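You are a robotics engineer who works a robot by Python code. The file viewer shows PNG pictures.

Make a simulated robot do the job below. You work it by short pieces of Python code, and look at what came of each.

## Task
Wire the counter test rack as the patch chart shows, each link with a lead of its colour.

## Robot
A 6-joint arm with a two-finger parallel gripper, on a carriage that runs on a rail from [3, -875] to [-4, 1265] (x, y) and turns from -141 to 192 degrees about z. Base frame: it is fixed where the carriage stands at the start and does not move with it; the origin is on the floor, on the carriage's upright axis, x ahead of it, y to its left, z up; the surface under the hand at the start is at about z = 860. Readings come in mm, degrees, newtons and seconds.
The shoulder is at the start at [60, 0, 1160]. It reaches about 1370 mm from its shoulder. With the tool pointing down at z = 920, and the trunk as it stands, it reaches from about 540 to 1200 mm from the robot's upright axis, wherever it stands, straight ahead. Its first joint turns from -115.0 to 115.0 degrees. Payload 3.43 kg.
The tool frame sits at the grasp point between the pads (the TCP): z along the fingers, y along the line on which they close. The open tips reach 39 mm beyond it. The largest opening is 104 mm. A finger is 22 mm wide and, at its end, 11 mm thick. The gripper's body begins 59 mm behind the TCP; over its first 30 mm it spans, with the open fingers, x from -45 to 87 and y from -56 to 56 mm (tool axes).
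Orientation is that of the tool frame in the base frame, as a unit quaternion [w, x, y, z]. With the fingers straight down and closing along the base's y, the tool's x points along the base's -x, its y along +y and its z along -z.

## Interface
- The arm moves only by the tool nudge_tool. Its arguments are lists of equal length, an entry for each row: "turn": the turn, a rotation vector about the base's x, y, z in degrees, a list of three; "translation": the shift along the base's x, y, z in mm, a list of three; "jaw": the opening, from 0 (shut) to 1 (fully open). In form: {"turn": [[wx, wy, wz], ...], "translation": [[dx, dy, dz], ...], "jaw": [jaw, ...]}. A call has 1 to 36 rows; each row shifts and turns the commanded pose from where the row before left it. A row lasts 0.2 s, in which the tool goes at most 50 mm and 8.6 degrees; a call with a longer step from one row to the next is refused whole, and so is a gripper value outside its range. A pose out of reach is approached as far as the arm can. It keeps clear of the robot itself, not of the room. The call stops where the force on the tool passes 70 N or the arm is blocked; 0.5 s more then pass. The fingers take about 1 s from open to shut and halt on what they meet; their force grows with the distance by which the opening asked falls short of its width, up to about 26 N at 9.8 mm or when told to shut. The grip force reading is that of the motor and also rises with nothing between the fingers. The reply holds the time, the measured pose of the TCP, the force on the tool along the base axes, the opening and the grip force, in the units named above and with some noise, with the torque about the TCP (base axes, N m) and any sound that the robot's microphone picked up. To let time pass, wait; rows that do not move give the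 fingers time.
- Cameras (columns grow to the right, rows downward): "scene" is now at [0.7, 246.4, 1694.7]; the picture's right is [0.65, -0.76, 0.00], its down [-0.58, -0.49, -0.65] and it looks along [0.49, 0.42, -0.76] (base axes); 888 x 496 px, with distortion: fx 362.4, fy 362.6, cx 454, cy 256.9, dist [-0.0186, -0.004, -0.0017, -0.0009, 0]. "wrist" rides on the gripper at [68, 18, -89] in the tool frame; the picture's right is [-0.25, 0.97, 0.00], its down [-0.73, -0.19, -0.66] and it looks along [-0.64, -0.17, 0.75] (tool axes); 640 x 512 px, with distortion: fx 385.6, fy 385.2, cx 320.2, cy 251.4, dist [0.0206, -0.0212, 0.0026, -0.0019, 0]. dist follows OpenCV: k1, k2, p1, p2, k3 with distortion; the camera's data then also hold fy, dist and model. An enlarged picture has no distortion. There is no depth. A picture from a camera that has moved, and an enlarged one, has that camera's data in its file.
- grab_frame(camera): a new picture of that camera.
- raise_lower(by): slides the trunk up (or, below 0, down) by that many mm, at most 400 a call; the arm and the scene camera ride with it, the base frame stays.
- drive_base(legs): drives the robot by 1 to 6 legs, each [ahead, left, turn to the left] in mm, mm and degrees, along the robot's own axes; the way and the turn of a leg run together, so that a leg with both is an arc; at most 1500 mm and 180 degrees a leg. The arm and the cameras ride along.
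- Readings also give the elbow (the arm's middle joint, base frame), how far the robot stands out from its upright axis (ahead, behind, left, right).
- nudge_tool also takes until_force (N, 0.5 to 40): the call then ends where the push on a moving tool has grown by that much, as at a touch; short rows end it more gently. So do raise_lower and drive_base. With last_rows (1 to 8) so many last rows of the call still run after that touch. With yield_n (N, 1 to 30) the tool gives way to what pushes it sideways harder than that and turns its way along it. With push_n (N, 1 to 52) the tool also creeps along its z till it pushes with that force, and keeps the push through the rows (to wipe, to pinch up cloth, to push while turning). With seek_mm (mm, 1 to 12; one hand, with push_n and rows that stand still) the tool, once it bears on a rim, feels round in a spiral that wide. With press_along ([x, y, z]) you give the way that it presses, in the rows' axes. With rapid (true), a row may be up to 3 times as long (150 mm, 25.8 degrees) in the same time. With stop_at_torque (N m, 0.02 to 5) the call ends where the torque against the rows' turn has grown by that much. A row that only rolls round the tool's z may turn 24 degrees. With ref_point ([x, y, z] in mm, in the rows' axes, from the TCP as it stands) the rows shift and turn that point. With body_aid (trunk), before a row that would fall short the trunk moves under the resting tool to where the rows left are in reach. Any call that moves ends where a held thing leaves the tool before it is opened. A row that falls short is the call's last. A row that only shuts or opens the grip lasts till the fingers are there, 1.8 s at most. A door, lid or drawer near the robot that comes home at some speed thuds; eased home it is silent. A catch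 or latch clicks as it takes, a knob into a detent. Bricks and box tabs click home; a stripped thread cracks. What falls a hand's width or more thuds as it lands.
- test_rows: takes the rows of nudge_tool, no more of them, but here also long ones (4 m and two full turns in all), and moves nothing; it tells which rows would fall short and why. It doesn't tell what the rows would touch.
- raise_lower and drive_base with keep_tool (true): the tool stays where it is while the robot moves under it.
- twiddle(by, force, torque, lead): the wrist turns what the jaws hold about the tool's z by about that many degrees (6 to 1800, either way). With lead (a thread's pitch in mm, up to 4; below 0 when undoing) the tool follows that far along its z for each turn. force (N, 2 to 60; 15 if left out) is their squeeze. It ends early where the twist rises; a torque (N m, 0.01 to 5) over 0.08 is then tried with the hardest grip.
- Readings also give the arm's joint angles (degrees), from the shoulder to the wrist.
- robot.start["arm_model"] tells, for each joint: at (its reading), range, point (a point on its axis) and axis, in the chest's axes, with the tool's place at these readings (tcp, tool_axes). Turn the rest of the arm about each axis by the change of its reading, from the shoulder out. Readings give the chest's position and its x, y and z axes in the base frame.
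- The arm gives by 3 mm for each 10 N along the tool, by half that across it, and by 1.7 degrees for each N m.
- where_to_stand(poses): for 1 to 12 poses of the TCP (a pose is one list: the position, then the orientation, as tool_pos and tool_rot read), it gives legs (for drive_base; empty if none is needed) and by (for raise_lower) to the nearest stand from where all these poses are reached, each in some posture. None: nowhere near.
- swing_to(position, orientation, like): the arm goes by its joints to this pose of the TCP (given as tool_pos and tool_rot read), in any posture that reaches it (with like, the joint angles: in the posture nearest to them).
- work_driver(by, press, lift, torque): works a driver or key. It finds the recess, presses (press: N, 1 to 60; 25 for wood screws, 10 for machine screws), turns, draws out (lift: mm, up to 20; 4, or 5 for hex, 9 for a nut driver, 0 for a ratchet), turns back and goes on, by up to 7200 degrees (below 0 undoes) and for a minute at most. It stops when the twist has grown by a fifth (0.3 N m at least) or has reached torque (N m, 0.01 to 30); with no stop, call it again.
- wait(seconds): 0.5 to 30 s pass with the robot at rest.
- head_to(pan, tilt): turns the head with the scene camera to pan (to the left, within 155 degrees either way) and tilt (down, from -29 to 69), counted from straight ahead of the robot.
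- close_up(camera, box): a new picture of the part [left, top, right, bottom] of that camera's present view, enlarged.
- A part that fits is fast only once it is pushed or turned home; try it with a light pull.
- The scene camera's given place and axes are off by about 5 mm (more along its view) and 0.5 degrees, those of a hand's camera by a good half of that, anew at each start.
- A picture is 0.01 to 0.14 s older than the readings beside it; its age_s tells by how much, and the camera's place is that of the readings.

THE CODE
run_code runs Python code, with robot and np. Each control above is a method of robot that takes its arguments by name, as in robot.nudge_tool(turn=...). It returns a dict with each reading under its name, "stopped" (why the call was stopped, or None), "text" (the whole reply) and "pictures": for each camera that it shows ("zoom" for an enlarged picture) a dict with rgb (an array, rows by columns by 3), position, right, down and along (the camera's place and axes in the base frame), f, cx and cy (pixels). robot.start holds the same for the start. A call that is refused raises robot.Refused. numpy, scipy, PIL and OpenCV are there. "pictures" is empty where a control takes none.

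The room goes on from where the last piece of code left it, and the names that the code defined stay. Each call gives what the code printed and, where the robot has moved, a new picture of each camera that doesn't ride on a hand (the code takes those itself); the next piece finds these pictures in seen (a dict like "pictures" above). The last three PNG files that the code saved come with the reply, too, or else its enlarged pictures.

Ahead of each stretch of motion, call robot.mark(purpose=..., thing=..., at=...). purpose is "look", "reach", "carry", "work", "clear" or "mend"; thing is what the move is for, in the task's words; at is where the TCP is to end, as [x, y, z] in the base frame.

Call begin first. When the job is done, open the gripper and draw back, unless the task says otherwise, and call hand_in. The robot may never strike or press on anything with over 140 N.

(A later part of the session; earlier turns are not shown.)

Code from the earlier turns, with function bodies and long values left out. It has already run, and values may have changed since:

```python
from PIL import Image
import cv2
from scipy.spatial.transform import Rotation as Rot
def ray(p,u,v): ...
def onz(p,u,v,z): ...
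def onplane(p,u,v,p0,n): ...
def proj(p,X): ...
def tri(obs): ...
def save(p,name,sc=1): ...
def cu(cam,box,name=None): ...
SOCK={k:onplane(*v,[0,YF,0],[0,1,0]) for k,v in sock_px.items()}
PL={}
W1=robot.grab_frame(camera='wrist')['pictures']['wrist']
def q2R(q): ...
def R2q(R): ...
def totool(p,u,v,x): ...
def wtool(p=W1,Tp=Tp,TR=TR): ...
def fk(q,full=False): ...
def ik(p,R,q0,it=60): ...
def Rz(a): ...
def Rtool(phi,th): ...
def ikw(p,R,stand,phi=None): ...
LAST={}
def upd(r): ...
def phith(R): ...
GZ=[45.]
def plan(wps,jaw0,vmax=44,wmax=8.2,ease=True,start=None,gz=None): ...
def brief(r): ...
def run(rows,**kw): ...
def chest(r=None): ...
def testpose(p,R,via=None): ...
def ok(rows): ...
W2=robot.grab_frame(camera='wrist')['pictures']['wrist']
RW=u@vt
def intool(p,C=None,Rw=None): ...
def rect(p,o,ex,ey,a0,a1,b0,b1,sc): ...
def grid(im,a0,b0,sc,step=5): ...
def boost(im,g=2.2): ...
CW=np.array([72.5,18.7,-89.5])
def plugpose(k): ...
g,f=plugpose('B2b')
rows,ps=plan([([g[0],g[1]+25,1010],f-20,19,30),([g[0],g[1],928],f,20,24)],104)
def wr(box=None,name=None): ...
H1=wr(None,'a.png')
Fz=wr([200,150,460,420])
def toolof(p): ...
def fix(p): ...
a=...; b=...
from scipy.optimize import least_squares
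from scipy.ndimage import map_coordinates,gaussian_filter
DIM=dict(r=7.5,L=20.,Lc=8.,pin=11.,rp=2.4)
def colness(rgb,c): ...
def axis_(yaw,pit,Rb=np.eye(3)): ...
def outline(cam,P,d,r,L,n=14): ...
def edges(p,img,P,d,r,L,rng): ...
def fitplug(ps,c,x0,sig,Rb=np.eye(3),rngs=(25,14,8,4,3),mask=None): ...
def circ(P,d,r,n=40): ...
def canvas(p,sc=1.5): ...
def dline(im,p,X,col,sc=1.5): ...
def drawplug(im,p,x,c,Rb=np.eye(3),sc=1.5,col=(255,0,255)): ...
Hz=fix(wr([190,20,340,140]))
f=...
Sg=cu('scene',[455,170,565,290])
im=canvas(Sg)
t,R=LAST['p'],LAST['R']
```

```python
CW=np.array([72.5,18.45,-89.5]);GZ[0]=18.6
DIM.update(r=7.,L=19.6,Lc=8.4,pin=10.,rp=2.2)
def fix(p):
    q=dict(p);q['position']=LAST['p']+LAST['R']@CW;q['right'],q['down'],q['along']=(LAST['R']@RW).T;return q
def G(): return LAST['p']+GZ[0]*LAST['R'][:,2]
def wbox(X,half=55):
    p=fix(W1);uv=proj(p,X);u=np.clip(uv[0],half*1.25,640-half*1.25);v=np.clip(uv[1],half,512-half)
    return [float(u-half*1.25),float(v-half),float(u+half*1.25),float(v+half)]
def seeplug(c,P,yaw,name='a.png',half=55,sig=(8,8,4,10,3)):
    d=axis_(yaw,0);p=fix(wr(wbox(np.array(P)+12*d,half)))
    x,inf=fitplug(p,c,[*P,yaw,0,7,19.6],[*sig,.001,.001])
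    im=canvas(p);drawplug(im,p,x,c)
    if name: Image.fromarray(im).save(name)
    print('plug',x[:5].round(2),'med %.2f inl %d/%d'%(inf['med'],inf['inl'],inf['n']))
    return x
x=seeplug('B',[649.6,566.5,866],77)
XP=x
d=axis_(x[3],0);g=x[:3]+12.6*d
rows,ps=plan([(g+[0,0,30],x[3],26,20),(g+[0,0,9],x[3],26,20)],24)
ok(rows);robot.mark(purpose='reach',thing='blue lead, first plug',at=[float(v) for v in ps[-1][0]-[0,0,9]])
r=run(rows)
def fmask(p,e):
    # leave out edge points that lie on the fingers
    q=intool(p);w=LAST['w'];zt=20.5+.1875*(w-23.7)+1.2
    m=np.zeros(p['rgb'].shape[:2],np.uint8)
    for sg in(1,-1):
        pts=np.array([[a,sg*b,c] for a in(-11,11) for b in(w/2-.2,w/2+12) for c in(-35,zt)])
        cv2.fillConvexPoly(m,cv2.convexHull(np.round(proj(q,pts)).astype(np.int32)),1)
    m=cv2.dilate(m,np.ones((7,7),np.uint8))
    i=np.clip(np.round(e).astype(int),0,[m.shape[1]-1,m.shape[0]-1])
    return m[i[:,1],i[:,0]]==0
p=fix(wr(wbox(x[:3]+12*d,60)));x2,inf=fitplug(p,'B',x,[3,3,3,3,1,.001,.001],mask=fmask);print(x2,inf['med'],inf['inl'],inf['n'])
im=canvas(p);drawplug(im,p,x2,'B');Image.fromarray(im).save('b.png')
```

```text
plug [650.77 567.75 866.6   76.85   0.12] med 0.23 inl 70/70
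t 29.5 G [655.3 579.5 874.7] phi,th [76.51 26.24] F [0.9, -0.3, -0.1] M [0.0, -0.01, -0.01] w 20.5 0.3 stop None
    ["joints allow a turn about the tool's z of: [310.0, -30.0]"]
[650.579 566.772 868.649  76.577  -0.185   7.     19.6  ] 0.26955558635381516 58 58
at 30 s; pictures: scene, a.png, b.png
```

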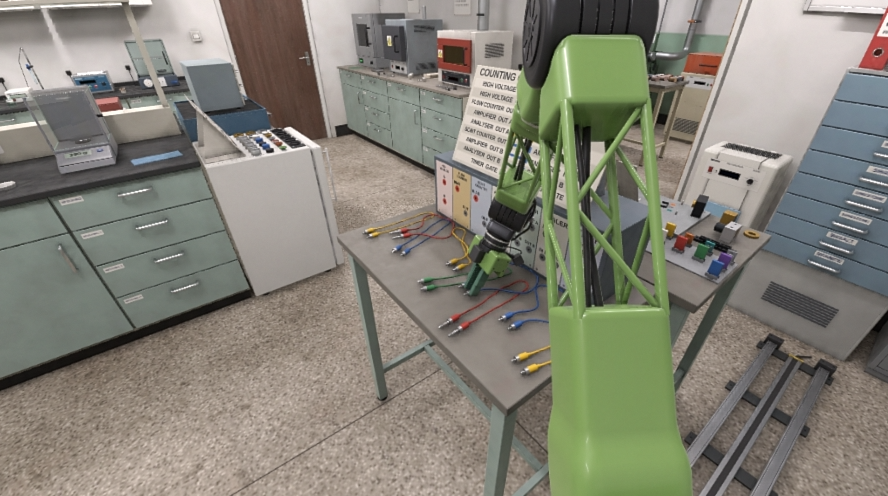

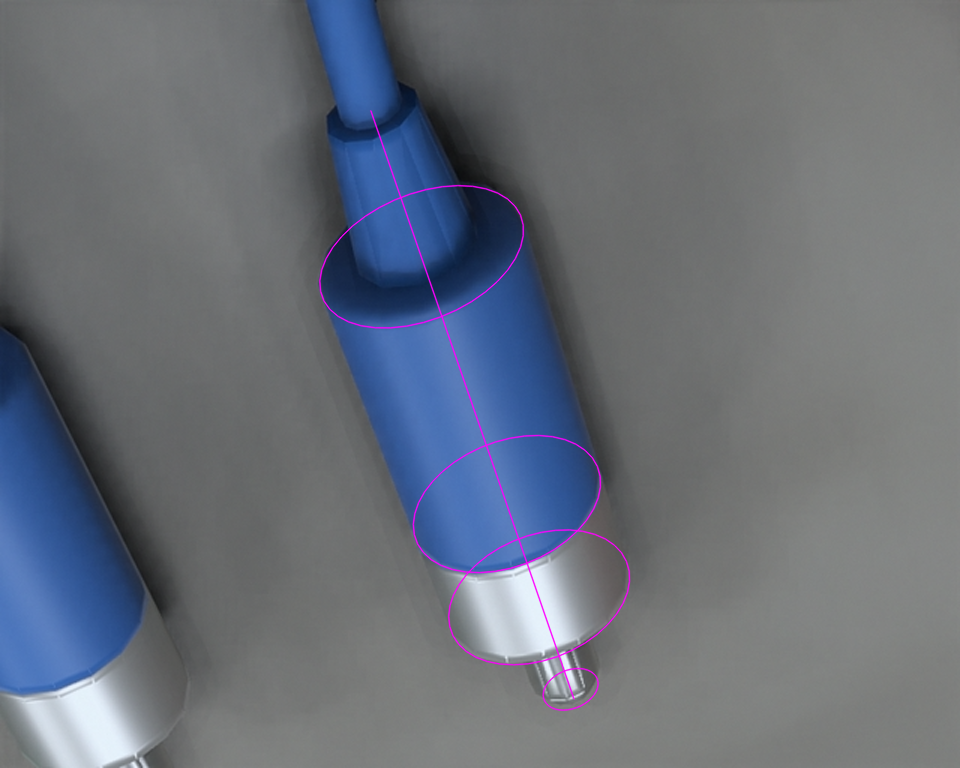

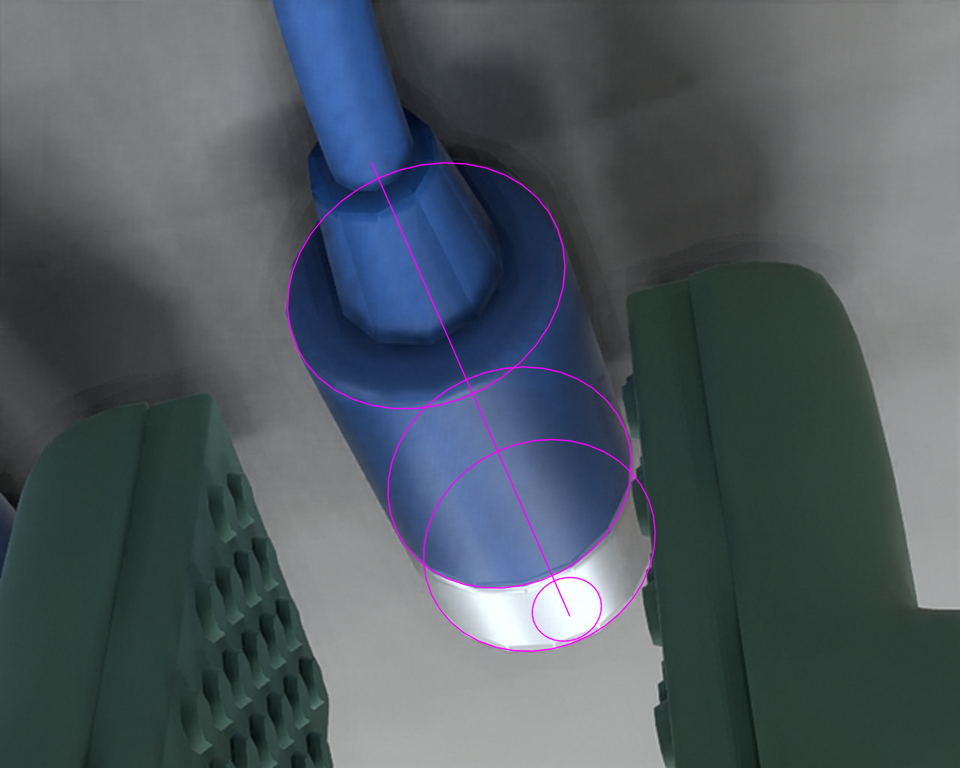

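```python
def lin(dv,n,jaw,**kw):
    dv=np.array(dv,float)
    rows=dict(turn=[[0,0,0]]*n,translation=[[float(v) for v in dv/n]]*n,jaw=[jaw/104]*n)
    return run(rows,**kw)
g=x2[:3]+12.6*axis_(x2[3],0);dv=g-G();print(dv)
tr=[[dv[0]*.6,dv[1]*.6,-1.5],[dv[0]*.4,dv[1]*.4,-1.5]]+[[0,0,-1.2]]*8
r=run(dict(turn=[[0,0,0]]*10,translation=[[float(v) for v in t] for t in tr],jaw=[20/104]*10),until_force=2.5)
p=fix(wr(wbox(x2[:3]+12*d,60)));x3,inf=fitplug(p,'B',x2,[3,3,3,3,1,.001,.001],mask=fmask);print(x3,inf['med'],inf['inl'],inf['n'])
im=canvas(p);drawplug(im,p,x3,'B');Image.fromarray(im).save('b.png')
print(r['text'])
```

```text
[-1.798 -0.475 -6.069]
t 30.9 G [651.7 577.7 869.8] phi,th [76.51 26.24] F [-0.6, 0.2, 0.5] M [0.0, -0.02, 0.02] w 20.5 0.1 stop stopped in row 5: the force on the tool changed by as much as was asked; the commanded pose now lies on the row's line, as far along as the tool got
    ["joints allow a turn about the tool's z of: [310.0, -30.0]", "stopped in row 5: the force on the tool changed by as much as was asked; the commanded pose now lies on the row's line, as far along as the tool got"]
[649.986 565.074 868.089  76.638  -0.278   7.     19.6  ] 0.24281971109928713 62 62
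time: 30.9
tool_pos: [649.8, 569.7, 886.5]
tool_rot: [0.178, -0.603, 0.765, 0.141]
wrist_force: [-0.6, 0.2, 0.5]
moment: [0.0, -0.02, 0.02]
grip_width: 20.5
grip_force: 0.1
joint angles: [9.7, 34.3, 0.0, 114.5, 34.1, 46.9, -138.5]
elbow: [401.7, 641.4, 1448.6]
joints allow a turn about the tool's z of: [310.0, -30.0]
trunk travel left (down, up): [-519.0, 471.0]
robot x, y, heading: [-2.6, 907.0, -25.4]
stands out: [990.0, 374.0, 587.0, 1875.0]
chest position: [-2.4, 908.3, 903.5]
chest axes: [[0.9036, -0.4283, 0.0], [0.4283, 0.9036, 0.0], [0.0, 0.0, 1.0]]
head pan, tilt: [-11.9, 33.9]
stopped in row 5: the force on the tool changed by as much as was asked; the commanded pose now lies on the row's line, as far along as the tool got
at 31 s; pictures: scene, b.png
```

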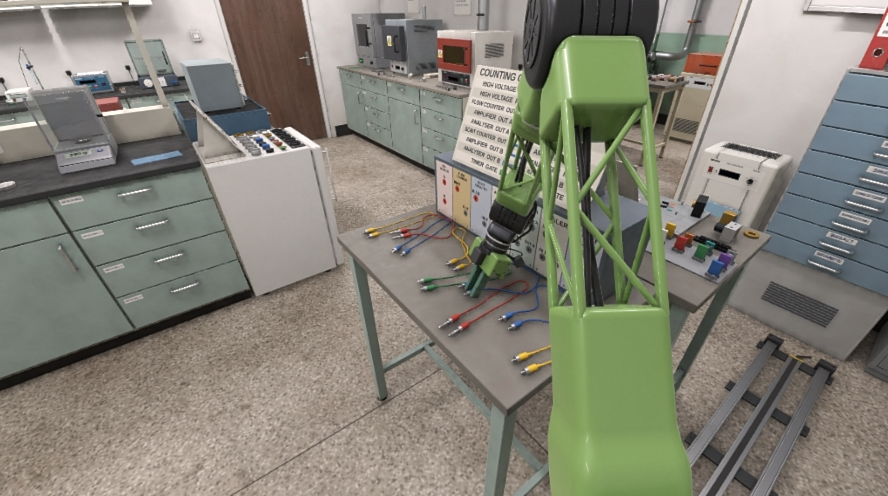

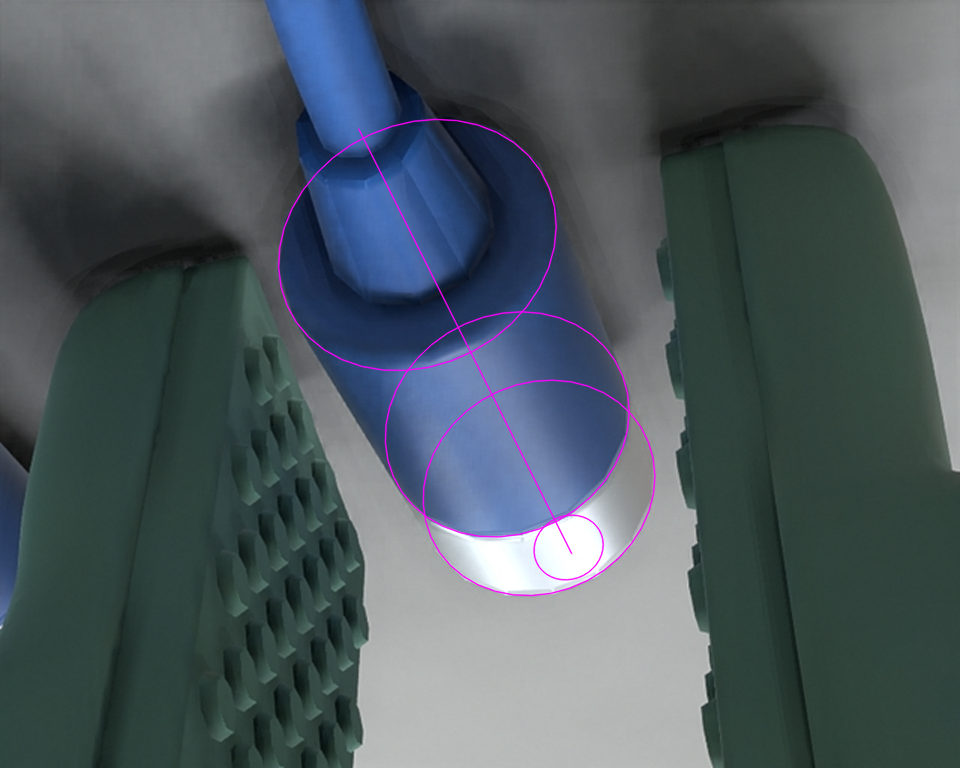

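```python
DIM.update(r=6.85,L=19.25,Lc=8.3)
r=run(dict(turn=[[0,0,0]],translation=[[0,0,0]],jaw=[0]))
def Rplug(th): 
    # frame in which the plug lies along +x, given in tool axes
    return Rtool(0,th).T
def inhand(c,th,name='b.png',x0=None):
    Rb=Rplug(th)
    P0=np.array([0,0,GZ[0]])+Rb@np.array([-12.6,0,-.5])
    x0=[*P0,0,0,DIM['r'],DIM['L']] if x0 is None else x0
    p=intool(wr([255,130,405,250]))
    x,inf=fitplug(p,c,x0,[3,.5,3,1,5,.001,.001],Rb=Rb,mask=fmask)
    im=canvas(p);drawplug(im,p,x,c,Rb)
    if name: Image.fromarray(im).save(name)
    print('in hand: rear at',(Rb.T@(x[:3]-[0,0,GZ[0]])).round(2),'yaw,pitch',x[3:5].round(2),'med %.2f inl %d/%d'%(inf['med'],inf['inl'],inf['n']))
    return x
xh=inhand('B',26.2)
```

```text
t 32.2 G [651.8 577.8 869.5] phi,th [76.51 26.24] F [0.6, 0.6, 2.4] M [-0.01, 0.0, -0.02] w 14.0 26.4 stop None
    ['mean force: [0.0, -0.24, 0.16]', "joints allow a turn about the tool's z of: [310.0, -30.0]"]
in hand: rear at [-14.22  -0.3   -0.61] yaw,pitch [-0.08  0.12] med 0.38 inl 26/26
at 32 s; pictures: scene, b.png
```

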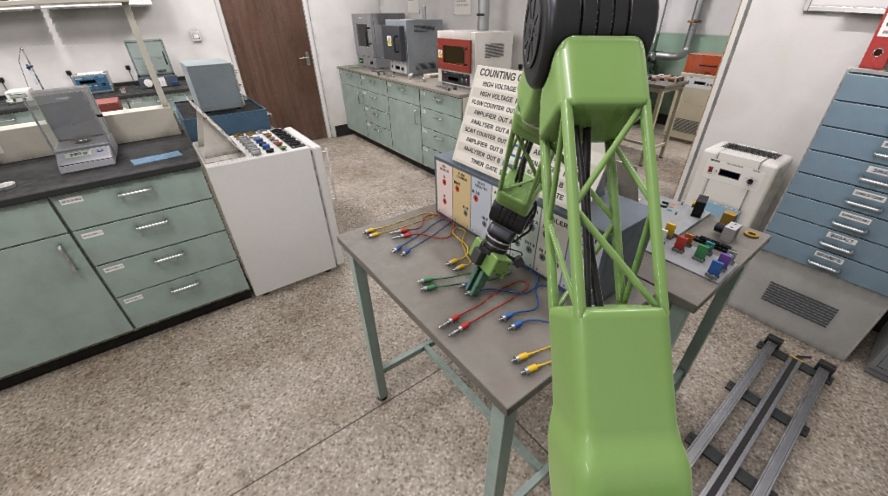

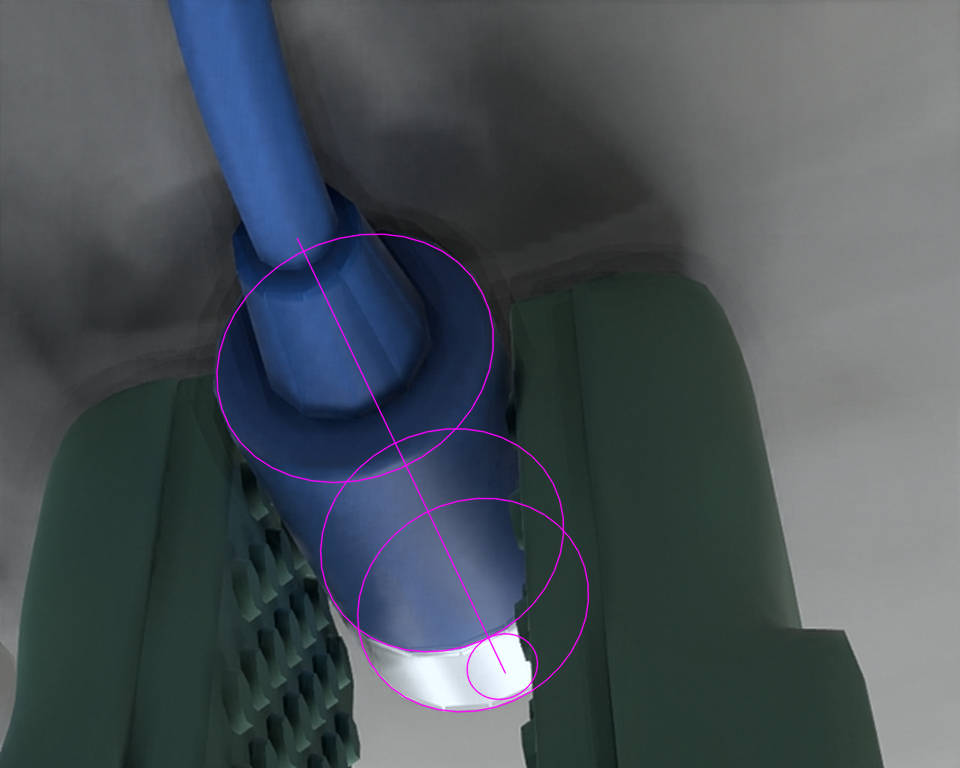

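```python
def fmask(p,e):
    q=intool(p);w=LAST['w'];zt=20.5+.1875*(w-23.7)+1.2
    m=np.zeros(p['rgb'].shape[:2],np.uint8)
    pts=np.array([[a,b,c] for a in(-11,11) for b in(w/2-.2,w/2+12) for c in(-35,zt)])
    cv2.fillConvexPoly(m,cv2.convexHull(np.round(proj(q,pts)).astype(np.int32)),1)
    m=cv2.dilate(m,np.ones((7,7),np.uint8))
    i=np.clip(np.round(e).astype(int),0,[m.shape[1]-1,m.shape[0]-1])
    return m[i[:,1],i[:,0]]==0
xh=inhand('B',26.2,None)
def boxpts(x,y,z,st=8):
    g=[np.linspace(a,b,max(2,int((b-a)/st)+1)) for a,b in(x,y,z)]
    P=np.stack(np.meshgrid(*g),-1).reshape(-1,3)
    on=np.zeros(len(P),bool)
    for i,(a,b) in enumerate((x,y,z)): on|=(P[:,i]==a)|(P[:,i]==b)
    return P[on]
def cylpts(r,z0,z1):
    a=np.linspace(0,2*np.pi,24,endpoint=False);return np.array([[r*np.cos(t),r*np.sin(t),z] for t in a for z in np.linspace(z0,z1,5)])
sph=np.random.default_rng(0).normal(size=(400,3));sph/=np.linalg.norm(sph,axis=1)[:,None]
HAND=dict(fing=boxpts((-11,11),(-25,25),(-70,19),6),body=boxpts((-30,30),(-57,57),(-120,-59)),box=boxpts((-46,-30),(-22,22),(-130,-65)),cam=boxpts((55,92),(0,36),(-120,-78)),fl=np.vstack([cylpts(36,-155,-120),cylpts(48,-185,-155)]),wrist=sph*65+[0,0,-215])
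OFF=np.array([7.5,0.,4.])
SK={k:v+OFF for k,v in SOCK.items()}
YP=[379.];ZT=[863.];DONE={}
def dbox(P,lo,hi):
    d=np.maximum(np.array(lo)-P,P-np.array(hi));return np.linalg.norm(np.maximum(d,0),axis=1)+np.minimum(d.max(1),0)
def clear(ps,show=True):
    best={}
    cn=np.array([0,np.cos(np.radians(20)),np.sin(np.radians(20))]);cu_=np.array([0,-cn[2],cn[1]])
    for i,(p,R) in enumerate(ps):
        for n,Hh in HAND.items():
            P=p+Hh@R.T
            ds={'rack':dbox(P,[428,180,850],[1103,YP[0],1072]).min()}
            Q=P-[0,368,1080];ds['chart']=dbox(np.stack([Q[:,0],Q@cn,Q@cu_],1),[510,-8,-5],[1022,0,282]).min()
            if n!='fing': ds['table']=P[:,2].min()-ZT[0]
            for k in DONE:
                s=SK[k];ds['plug '+k]=dbox(P,[s[0]-7,YP[0],s[2]-7],[s[0]+7,YP[0]+40,s[2]+7]).min()
            for k,v in ds.items():
                if v<best.get((n,k),(1e9,))[0]: best[(n,k)]=(v,i)
    o=sorted((round(float(v[0]),1),k,v[1]) for k,v in best.items())[:4]
    if show: print('clear',o,'of',len(ps))
    return o[0][0]
def carry(sock,th,gap=30,pin=10,zc=None,ymid=None):
    g0=G();f0,_=phith(LAST['R']);s=SK[sock]
    ge=np.array([s[0],YP[0]+gap+pin+14,s[2]])
    zc=zc or max(935,s[2]+8)
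    y1=max(g0[1],565);ym=ymid or max(505,0.5*(g0[1]+ge[1]))
    wps=[([g0[0],y1,g0[2]+35],f0-6,th,0),
         ([g0[0]*.55+ge[0]*.45,ym+10,zc],-5,th,0),
         ([ge[0],ge[1]+25,max(s[2]+4,zc-8)],-80,th,0),
         (ge,-90,th,0)]
    return plan(wps,0)
rows,ps=carry('NIB',26.2)
assert clear(ps)>10;ok(rows)
robot.mark(purpose='carry',thing='blue lead to ANALYSER IN B',at=[float(v) for v in ps[-1][0]])
r=run(rows)
I1=fix(wr(None,'a.png'));xh=inhand('B',26.2)
```

```text
in hand: rear at [-14.83  -0.23  -0.17] yaw,pitch [ 0.01 -0.36] med 0.44 inl 47/47
clear [(39.3, ('wrist', 'rack'), 0), (44.0, ('fing', 'rack'), 21), (47.3, ('wrist', 'chart'), 0), (49.6, ('box', 'rack'), 21)] of 22
t 37.8 G [697.  433.6 921.2] phi,th [-89.99  26.17] F [0.0, 0.3, 0.9] M [-0.05, 0.01, 0.01] w 14.0 26.4 stop None
    ["joints allow a turn about the tool's z of: [70.0, -270.0]"]
in hand: rear at [-14.47  -0.29  -0.66] yaw,pitch [-0.41 -0.71] med 0.20 inl 35/36
at 38 s; pictures: scene, a.png, b.png
```

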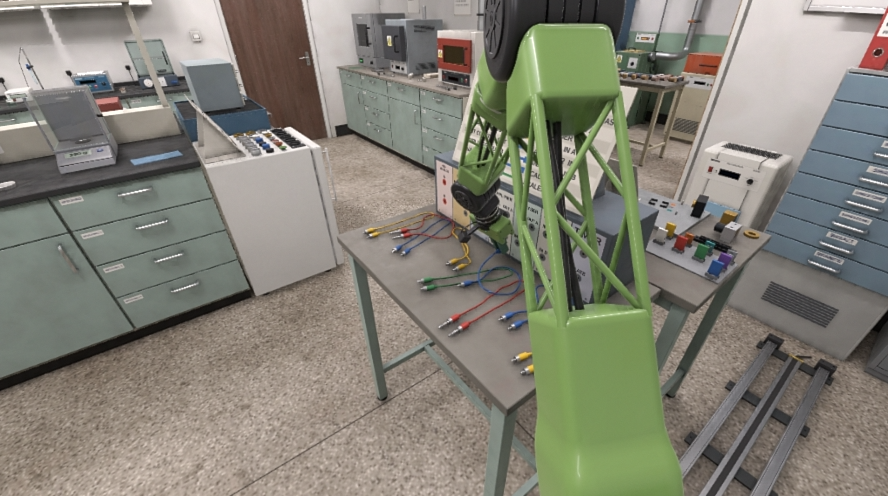

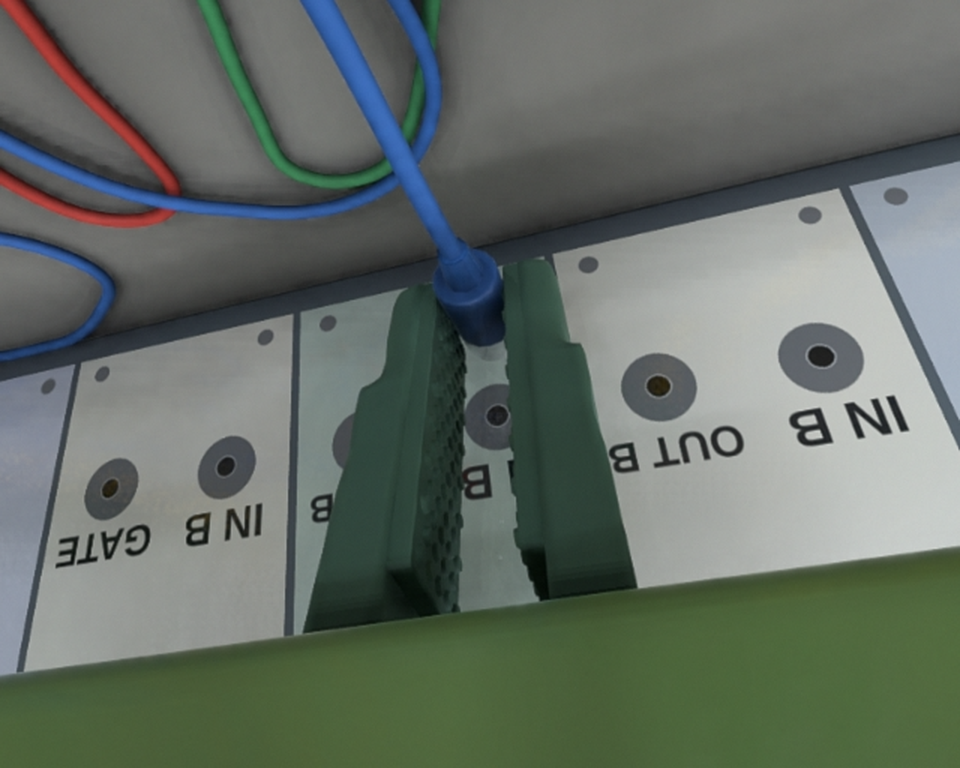

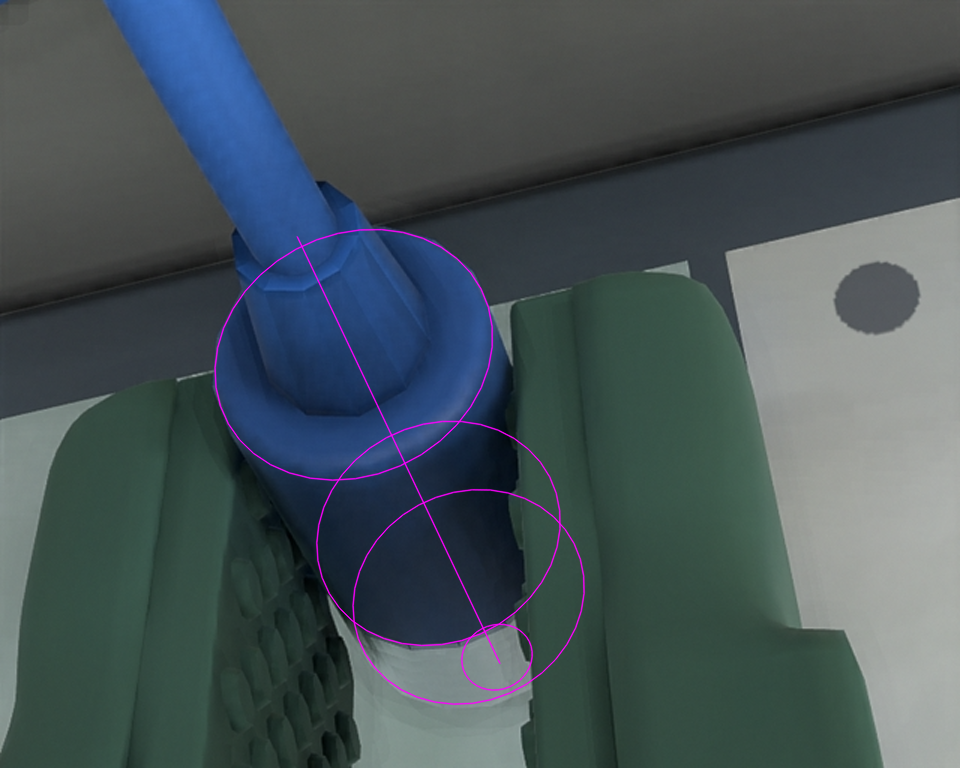

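```python
MODW=93.05
PAN={}
def _m(i): return 1039.0-MODW*i
PAN.update(HVA=(_m(0),1),HVB=(_m(0),0),FB=(_m(1)+22.3,1),FO=(_m(1)-22.3,0),SB=(_m(2)+22.3,1),SO=(_m(2)-22.3,0),
 AIA=(_m(3)+22.3,1),AOA=(_m(3)-22.3,1),AIB=(_m(3)+22.3,0),AOB=(_m(3)-22.3,0),NIA=(_m(4)+22.3,1),NOA=(_m(4)-22.3,1),NIB=(_m(4)+22.3,0),NOB=(_m(4)-22.3,0),
 CIA=(_m(5)+22.3,1),CIB=(_m(5)+22.3,0),CG=(_m(5)-22.3,0),TS=(_m(6),1),TG=(_m(6),0))
PAN={k:np.array([a,0,70.*b]) for k,(a,b) in PAN.items()}
RING=[10.5,3.0]
def handmask(p):
    q=intool(p);w=LAST['w'];zt=20.5+.1875*(w-23.7)+1.5
    m=np.zeros(p['rgb'].shape[:2],np.uint8)
    def hull(pts): cv2.fillConvexPoly(m,cv2.convexHull(np.round(np.clip(proj(q,np.array(pts,float)),-5000,5000)).astype(np.int32)),1)
    for sg in(1,-1):
        hull([[a,sg*b,c] for a in(-11,11) for b in(w/2-.2,w/2+12) for c in(-50,zt)])
        hull([[a,sg*b,c] for a in(-12,12) for b in(w/2+2,w/2+14.5) for c in(-50,zt-29)])
    if w<16:
        Rb=Rplug(phith(LAST['R'])[1]);g=np.array([0,0,GZ[0]])
        hull(np.vstack([circ(g+Rb@np.array([s,0,0]),Rb[:,0],8) for s in(-16,16)]))
    # the gripper's body: below a line in the full picture
    a=ray(intool(W1),0,450)[1];b=ray(intool(W1),639,364)[1];n=np.cross(a,b)
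    V,U=np.mgrid[:m.shape[0],:m.shape[1]]
    D=((U-p['cx'])/p['f'])[...,None]*RW[:,0]+((V-p['cy'])/p['f'])[...,None]*RW[:,1]+RW[:,2]
    m[(D@n)*(RW[:,2]@n)<0.004*np.linalg.norm(n)*abs(RW[:,2]@n)/np.linalg.norm(n)]=1
    return cv2.dilate(m,np.ones((5,5),np.uint8))
def sockpos(k,x,ref):
    # x: position of the socket ref, yaw, roll (about y), pitch (about x)
    R=Rot.from_euler('zyx',x[3:6],degrees=True).as_matrix()
    return x[:3]+R@(PAN[k]-PAN[ref]),R
def ringpts(k,x,ref,rr):
    c,R=sockpos(k,x,ref);a=np.linspace(0,2*np.pi,40,endpoint=False)
    return c,c+rr*(np.cos(a)[:,None]*R[:,0]+np.sin(a)[:,None]*R[:,2])
def fitpanel(ps,ref,x0,sig=(8,8,8,1,.5,.4),rngs=(3,1.6,.8,.5),freeR=False,only=None):
    x0=np.r_[x0,RING];x=x0.copy();sig=np.r_[sig,[2,1] if freeR else [.001,.001]]
    lum=[gaussian_filter(p['rgb'][...,1].astype(float)*.6+p['rgb'][...,2]*.4,.7) for p in ps];ms=[handmask(p) for p in ps]
    for it,rng in enumerate(rngs):
        E=[]
        for p,L,m in zip(ps,lum,ms):
            H,Wd=L.shape
            for k in (only or PAN):
                for j in ((0,1) if (it>0 and k not in DONE) else (0,)):
                    c,X=ringpts(k,x,ref,x[6+j])
                    if (c-p['position'])@p['along']<20: continue
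                    uv=proj(p,X);cc=proj(p,c)
                    if not(-40<cc[0]<Wd+40 and -40<cc[1]<H+40): continue
                    t=np.roll(uv,-1,0)-np.roll(uv,1,0);n=np.stack([t[:,1],-t[:,0]],1);n/=np.linalg.norm(n,axis=1)[:,None];n*=np.sign(((uv-cc)*n).sum(1))[:,None]
                    ppm=np.linalg.norm(uv-cc,axis=1).mean()/x[6+j];R_=max(2,(rng if j==0 else min(rng,.7))*ppm)
                    s=np.arange(-R_-1,R_+1.01,.25);Q=uv[:,None]+n[:,None]*s[None,:,None]
                    v=map_coordinates(L,[Q[...,1],Q[...,0]],order=1,mode='nearest');g=v[:,8:]-v[:,:-8]
                    i=np.argmax(g,1);gs=g[np.arange(40),i];e=uv+n*s[4:-4][i][:,None]
                    good=(gs>(14 if j==0 else 8))&(e[:,0]>2)&(e[:,0]<Wd-3)&(e[:,1]>2)&(e[:,1]<H-3)
                    ii=np.clip(np.round(e).astype(int),0,[Wd-1,H-1]);good&=m[ii[:,1],ii[:,0]]==0
                    if good.sum()>=5: E.append((p,k,j,e,n,good,ppm))
        def res(x,pri=True):
            o=[(((proj(p,ringpts(k,x,ref,x[6+j])[1])-e)*n).sum(1)/ppm)[g] for p,k,j,e,n,g,ppm in E]
            if not pri: return o
            o=np.concatenate(o);sc=max(.12,rng/4)
            return np.r_[np.sign(o)*np.sqrt(np.log1p((o/sc)**2)),(x-x0)/sig*2]
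        x=least_squares(res,x,x_scale=np.minimum(sig,1)).x
    o=res(x,False)
    return x,[(k,j,int(g.sum()),round(float(np.median(np.abs(r_))),2)) for (p,k,j,e,n,g,ppm),r_ in zip(E,o)]
# first guess from the hole centres
obs={'CG':(110,488),'CIB':(225,466),'NIB':(498,414),'AOB':(659,386),'AIB':(821,355)}
def rr(x): return np.concatenate([proj(I1,sockpos(k,np.r_[x[:5],0],'NIB')[0])-((np.array(v)+.5)/1.5-.5) for k,v in obs.items()])
s=least_squares(rr,np.r_[SK['NIB'],0,0]);print(s.x,s.fun.round(2))
PZ=[fix(wr(b)) for b in ([30,200,280,400],[230,170,480,370],[390,150,640,350])]
xp,inf=fitpanel(PZ,'NIB',np.r_[s.x,0],freeR=True);print(xp,inf)
im=canvas(PZ[1])
for k in PAN:
    for j in(0,1): 
        X=ringpts(k,xp,'NIB',xp[6+j])[1]
        if abs(X[0,0]-xp[0])<120: dline(im,PZ[1],np.vstack([X,X[:1]]),(255,0,255))
Image.fromarray(im).save('a.png')
for k,v in obs.items(): print(k,onplane(I1,(v[0]+.5)/1.5-.5,(v[1]+.5)/1.5-.5,xp[:3],[0,1,0]))
```

```text
[688.882 380.531 926.862   0.197   0.296] [-0.36 -0.06  0.55 -0.07 -0.08  0.56 -0.28 -0.6   0.17  0.17]
[688.736 380.271 927.078   0.291   0.239  -0.138  10.632   3.287] [('CIB', 0, 40, 0.07), ('CIB', 1, 40, 0.11), ('CG', 0, 40, 0.24), ('CG', 1, 40, 0.05), ('AOB', 0, 40, 0.08), ('AOB', 1, 40, 0.06), ('NIB', 0, 19, 0.11), ('NIB', 1, 35, 0.08), ('AIB', 0, 40, 0.16), ('AIB', 1, 40, 0.05), ('AOB', 0, 40, 0.07), ('AOB', 1, 40, 0.09)]
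CG [551.668 380.271 927.714]
CIB [595.574 380.271 927.348]
NIB [688.911 380.271 926.508]
AOB [737.44  380.271 926.757]
AIB [782.122 380.271 926.084]
at 38 s; pictures: a.png
```

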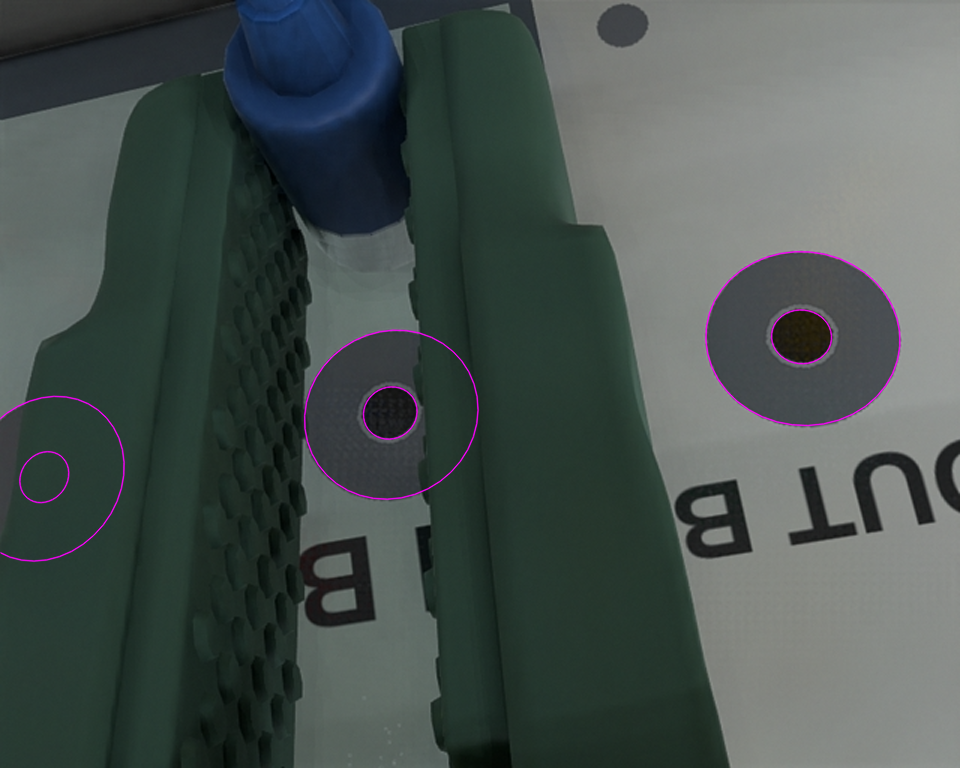

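```python
RING[:]=[10.63,3.29]
def tipof(xh,c,th):
    Rb=Rplug(th);d=axis_(xh[3],xh[4],Rb);Lt=DIM['L']+DIM['Lc']+(DIM['pin'] if c!='R' else DIM['pin']+20)
    return LAST['p']+LAST['R']@(xh[:3]+Lt*d),LAST['R']@d
def seepanel(sock,x0,name='a.png',boxes=([30,170,280,370],[230,140,480,340],[390,120,640,320])):
    PZ=[fix(wr(list(b))) for b in boxes]
    xp,inf=fitpanel(PZ,sock,x0)
    print('panel',xp[:6].round(2),[(k,n,m) for k,j,n,m in inf if j==0])
    p=fix(wr());im=canvas(p)
    for k in PAN:
        X=ringpts(k,xp,sock,xp[6])[1]
        if abs(X[0,0]-xp[0])<200: dline(im,p,np.vstack([X,X[:1]]),(255,0,255))
    if name: Image.fromarray(im).save(name)
    return xp[:6]
xh_=xh.copy();xh_[3]=0;xh_[:3]=np.array([0,0,GZ[0]])+Rplug(26.2)@[-14.6,-.25,-.45];xh_[4]=-.5
tip,d=tipof(xh_,'B',26.2);dv=xp[:3]+[0,5,0]-tip;print(tip,d,dv)
rel0=xp[:3]-tip;p0=LAST['p'].copy()
robot.mark(purpose='work',thing='plug blue lead into ANALYSER IN B',at=[float(v) for v in LAST['p']+dv+[0,-15,0]])
tr=[dv*[.55,.4,.55],dv*[.4,.4,.4],dv*[.05,.2,.05]]
r=run(dict(turn=[[0,0,0]]*3,translation=[[float(v) for v in t] for t in tr],jaw=[0]*3))
xp2=seepanel('NIB',xp[:6]);tip,d=tipof(xh_,'B',26.2)
print('socket - tip',xp2[:3]-tip,'cmd',dv,'read',LAST['p']-p0,'seen',rel0-(xp2[:3]-tip))
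Sg=cu('scene',[465,215,545,285],'c.png')
```

```text
[696.751 410.65  920.416] [ 0.    -1.    -0.009] [ -8.015 -25.379   6.662]
t 38.9 G [690.  408.5 928.4] phi,th [-89.92  26.15] F [0.0, -0.4, 0.2] M [0.0, 0.01, 0.04] w 14.0 25.8 stop None
    ["joints allow a turn about the tool's z of: [70.0, -260.0]"]
panel [688.78 380.77 927.49   0.14   0.26  -0.26] [('NOB', 23, 0.15), ('CIB', 40, 0.09), ('CG', 30, 0.27), ('AOB', 31, 0.08), ('NIB', 8, 0.22), ('NOB', 5, 0.03), ('AIB', 40, 0.15), ('AOB', 40, 0.08)]
socket - tip [-1.012 -4.786 -0.111] cmd [ -8.015 -25.379   6.662] read [ -7.  -25.1   7.2] seen [ -7.003 -25.593   6.773]
at 39 s; pictures: scene, a.png, c.png
```

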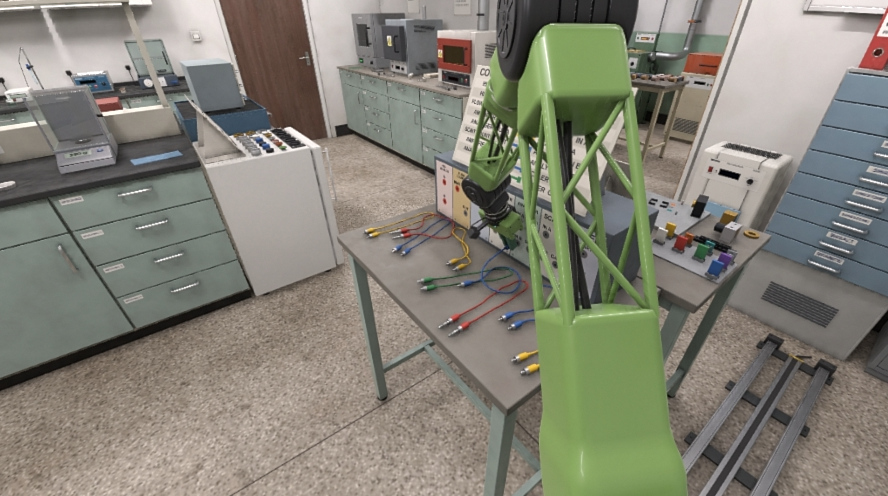

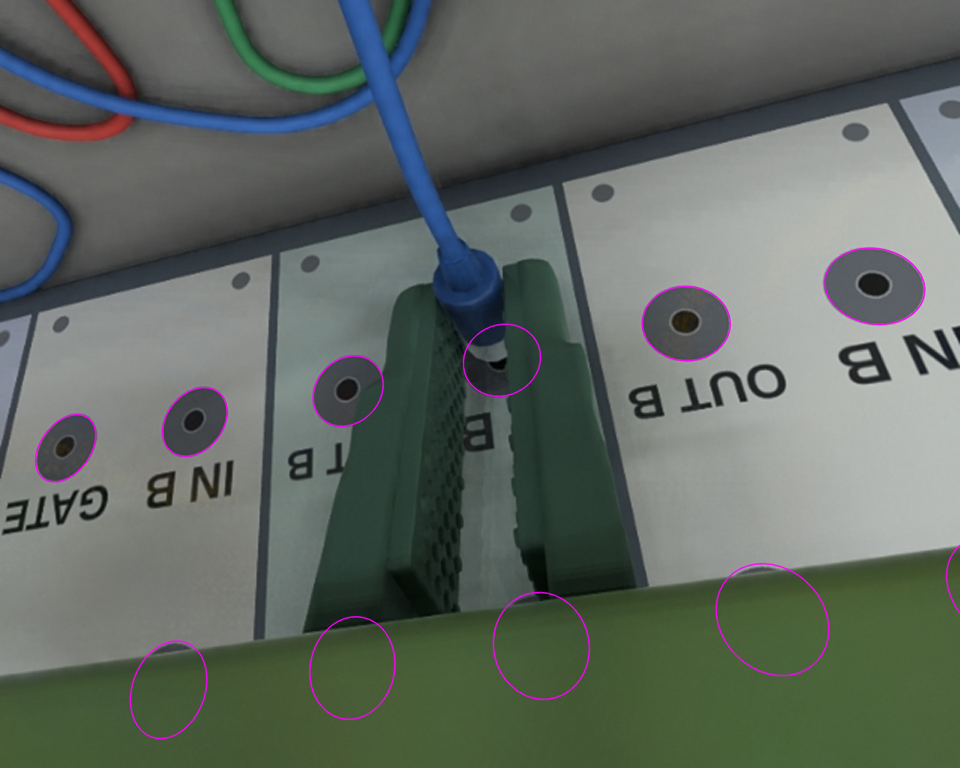

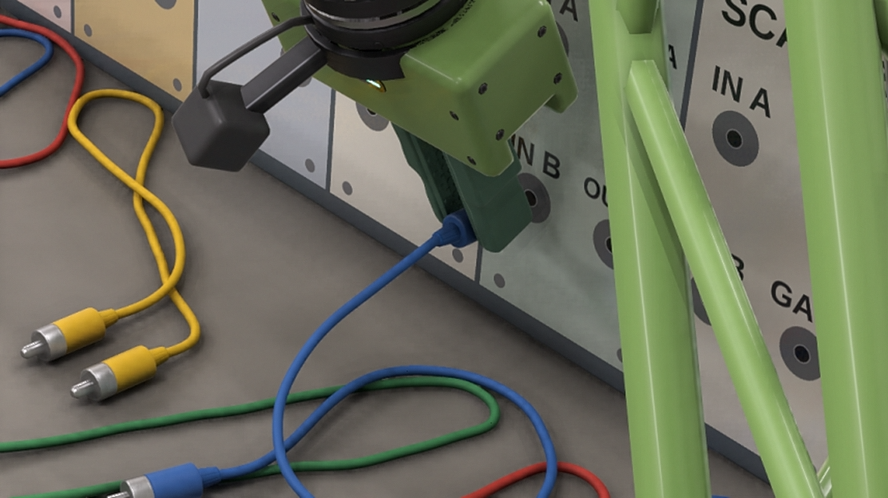

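```python
e=xp2[:3]-tip
tr=[[e[0]*.7,-1.5,e[2]*.7],[e[0]*.3,-1.5,e[2]*.3]]+[[0,-1.6,0]]*9
p0=LAST['p'].copy()
r=run(dict(turn=[[0,0,0]]*len(tr),translation=[[float(v) for v in t] for t in tr],jaw=[0]*len(tr)),until_force=10)
xp3=seepanel('NIB',xp2);xh=inhand('B',26.2);tip,d=tipof(xh_,'B',26.2)
print('socket - tip',xp3[:3]-tip,'read',LAST['p']-p0)
Sg=cu('scene',[485,225,535,265],'c.png')
```

```text
t 41.1 G [688.6 398.5 927.5] phi,th [-89.72  25.48] F [2.7, 0.9, -0.7] M [0.01, -0.06, 0.1] w 14.0 26.2 stop stopped in row 9: the force on the tool changed by as much as was asked; the commanded pose now lies on the row's line, as far along as the tool got
    ["joints allow a turn about the tool's z of: [80.0, -260.0]", "stopped in row 9: the force on the tool changed by as much as was asked; the commanded pose now lies on the row's line, as far along as the tool got"]
panel [688.31 380.26 925.7    0.26   0.31  -0.32] [('NOB', 28, 0.13), ('CIB', 40, 0.1), ('CG', 18, 0.28), ('AOB', 28, 0.09), ('NIB', 6, 0.23), ('NOB', 5, 0.03), ('AIB', 40, 0.22), ('AOB', 40, 0.1)]
in hand: rear at [-14.41  -0.31  -0.98] yaw,pitch [-0.39 -0.71] med 0.34 inl 36/36
socket - tip [-0.12   4.702 -0.741] read [ -1.5 -10.2  -0.8]
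at 41 s; pictures: scene, a.png, b.png, c.png
```

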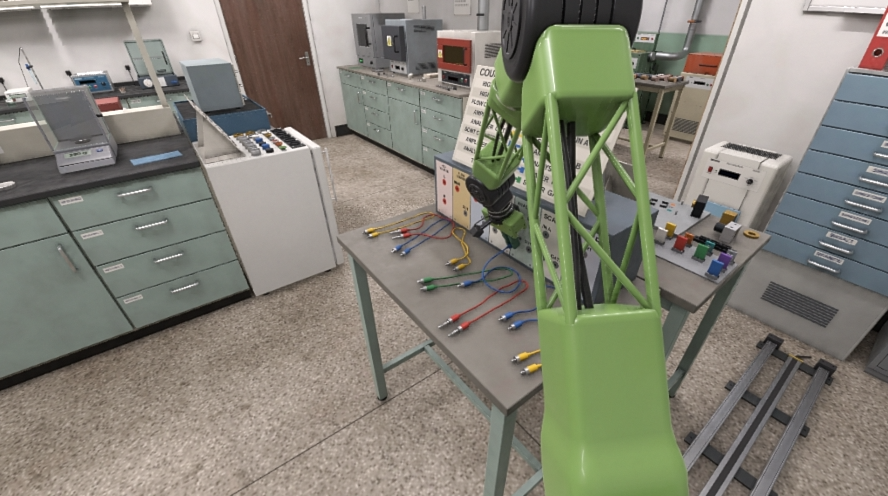

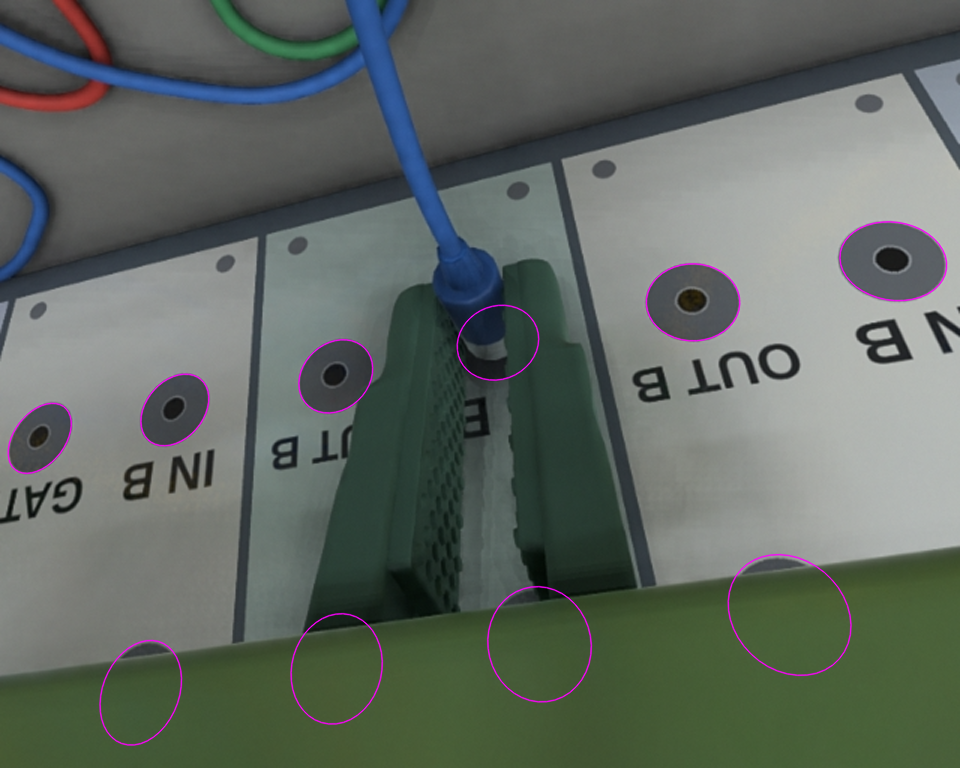

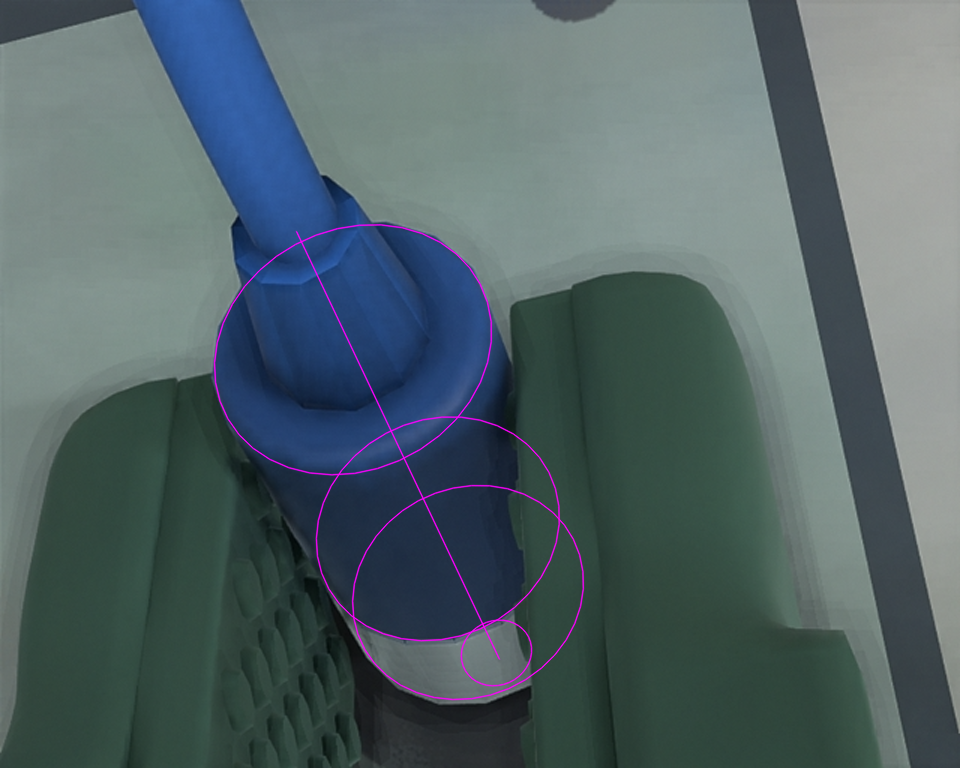

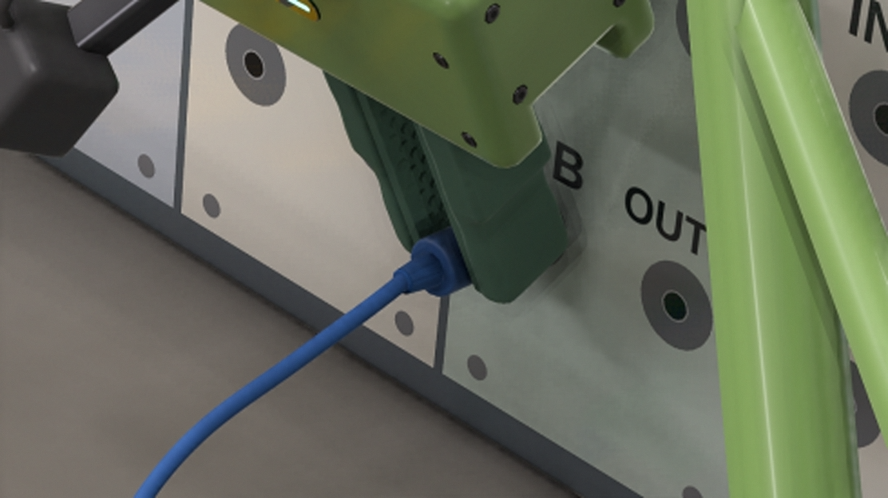

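```python
tr=[[.3,-1.3,-.3]]+[[0,-1.3,0]]*8
p0=LAST['p'].copy()
r=run(dict(turn=[[0,0,0]]*len(tr),translation=[[float(v) for v in t] for t in tr],jaw=[0]*len(tr)),until_force=24)
xp3=seepanel('NIB',xp3);xh=inhand('B',26.2);tip,d=tipof(xh,'B',26.2)
print('socket - tip',xp3[:3]-tip,'read',LAST['p']-p0)
Sg=cu('scene',[485,225,535,265],'c.png')
```

```text
t 43.2 G [688.7 393.6 927.3] phi,th [-89.92  25.15] F [-0.1, 21.8, -0.3] M [0.37, 0.01, 0.04] w 14.0 25.8 stop None
    ["joints allow a turn about the tool's z of: [80.0, -260.0]", 'heard: snap']
panel [688.34 380.15 925.37   0.24   0.26  -0.41] [('NOB', 34, 0.11), ('CIB', 40, 0.07), ('CG', 12, 0.3), ('AOB', 27, 0.08), ('NOB', 8, 0.04), ('AIB', 40, 0.24), ('AOB', 40, 0.09)]
in hand: rear at [-15.26  -0.26  -0.94] yaw,pitch [-0.36 -0.63] med 0.33 inl 37/37
socket - tip [ 0.097  8.813 -0.124] read [ 0.1 -5.  -0.2]
at 43 s; pictures: scene, a.png, b.png, c.png
```

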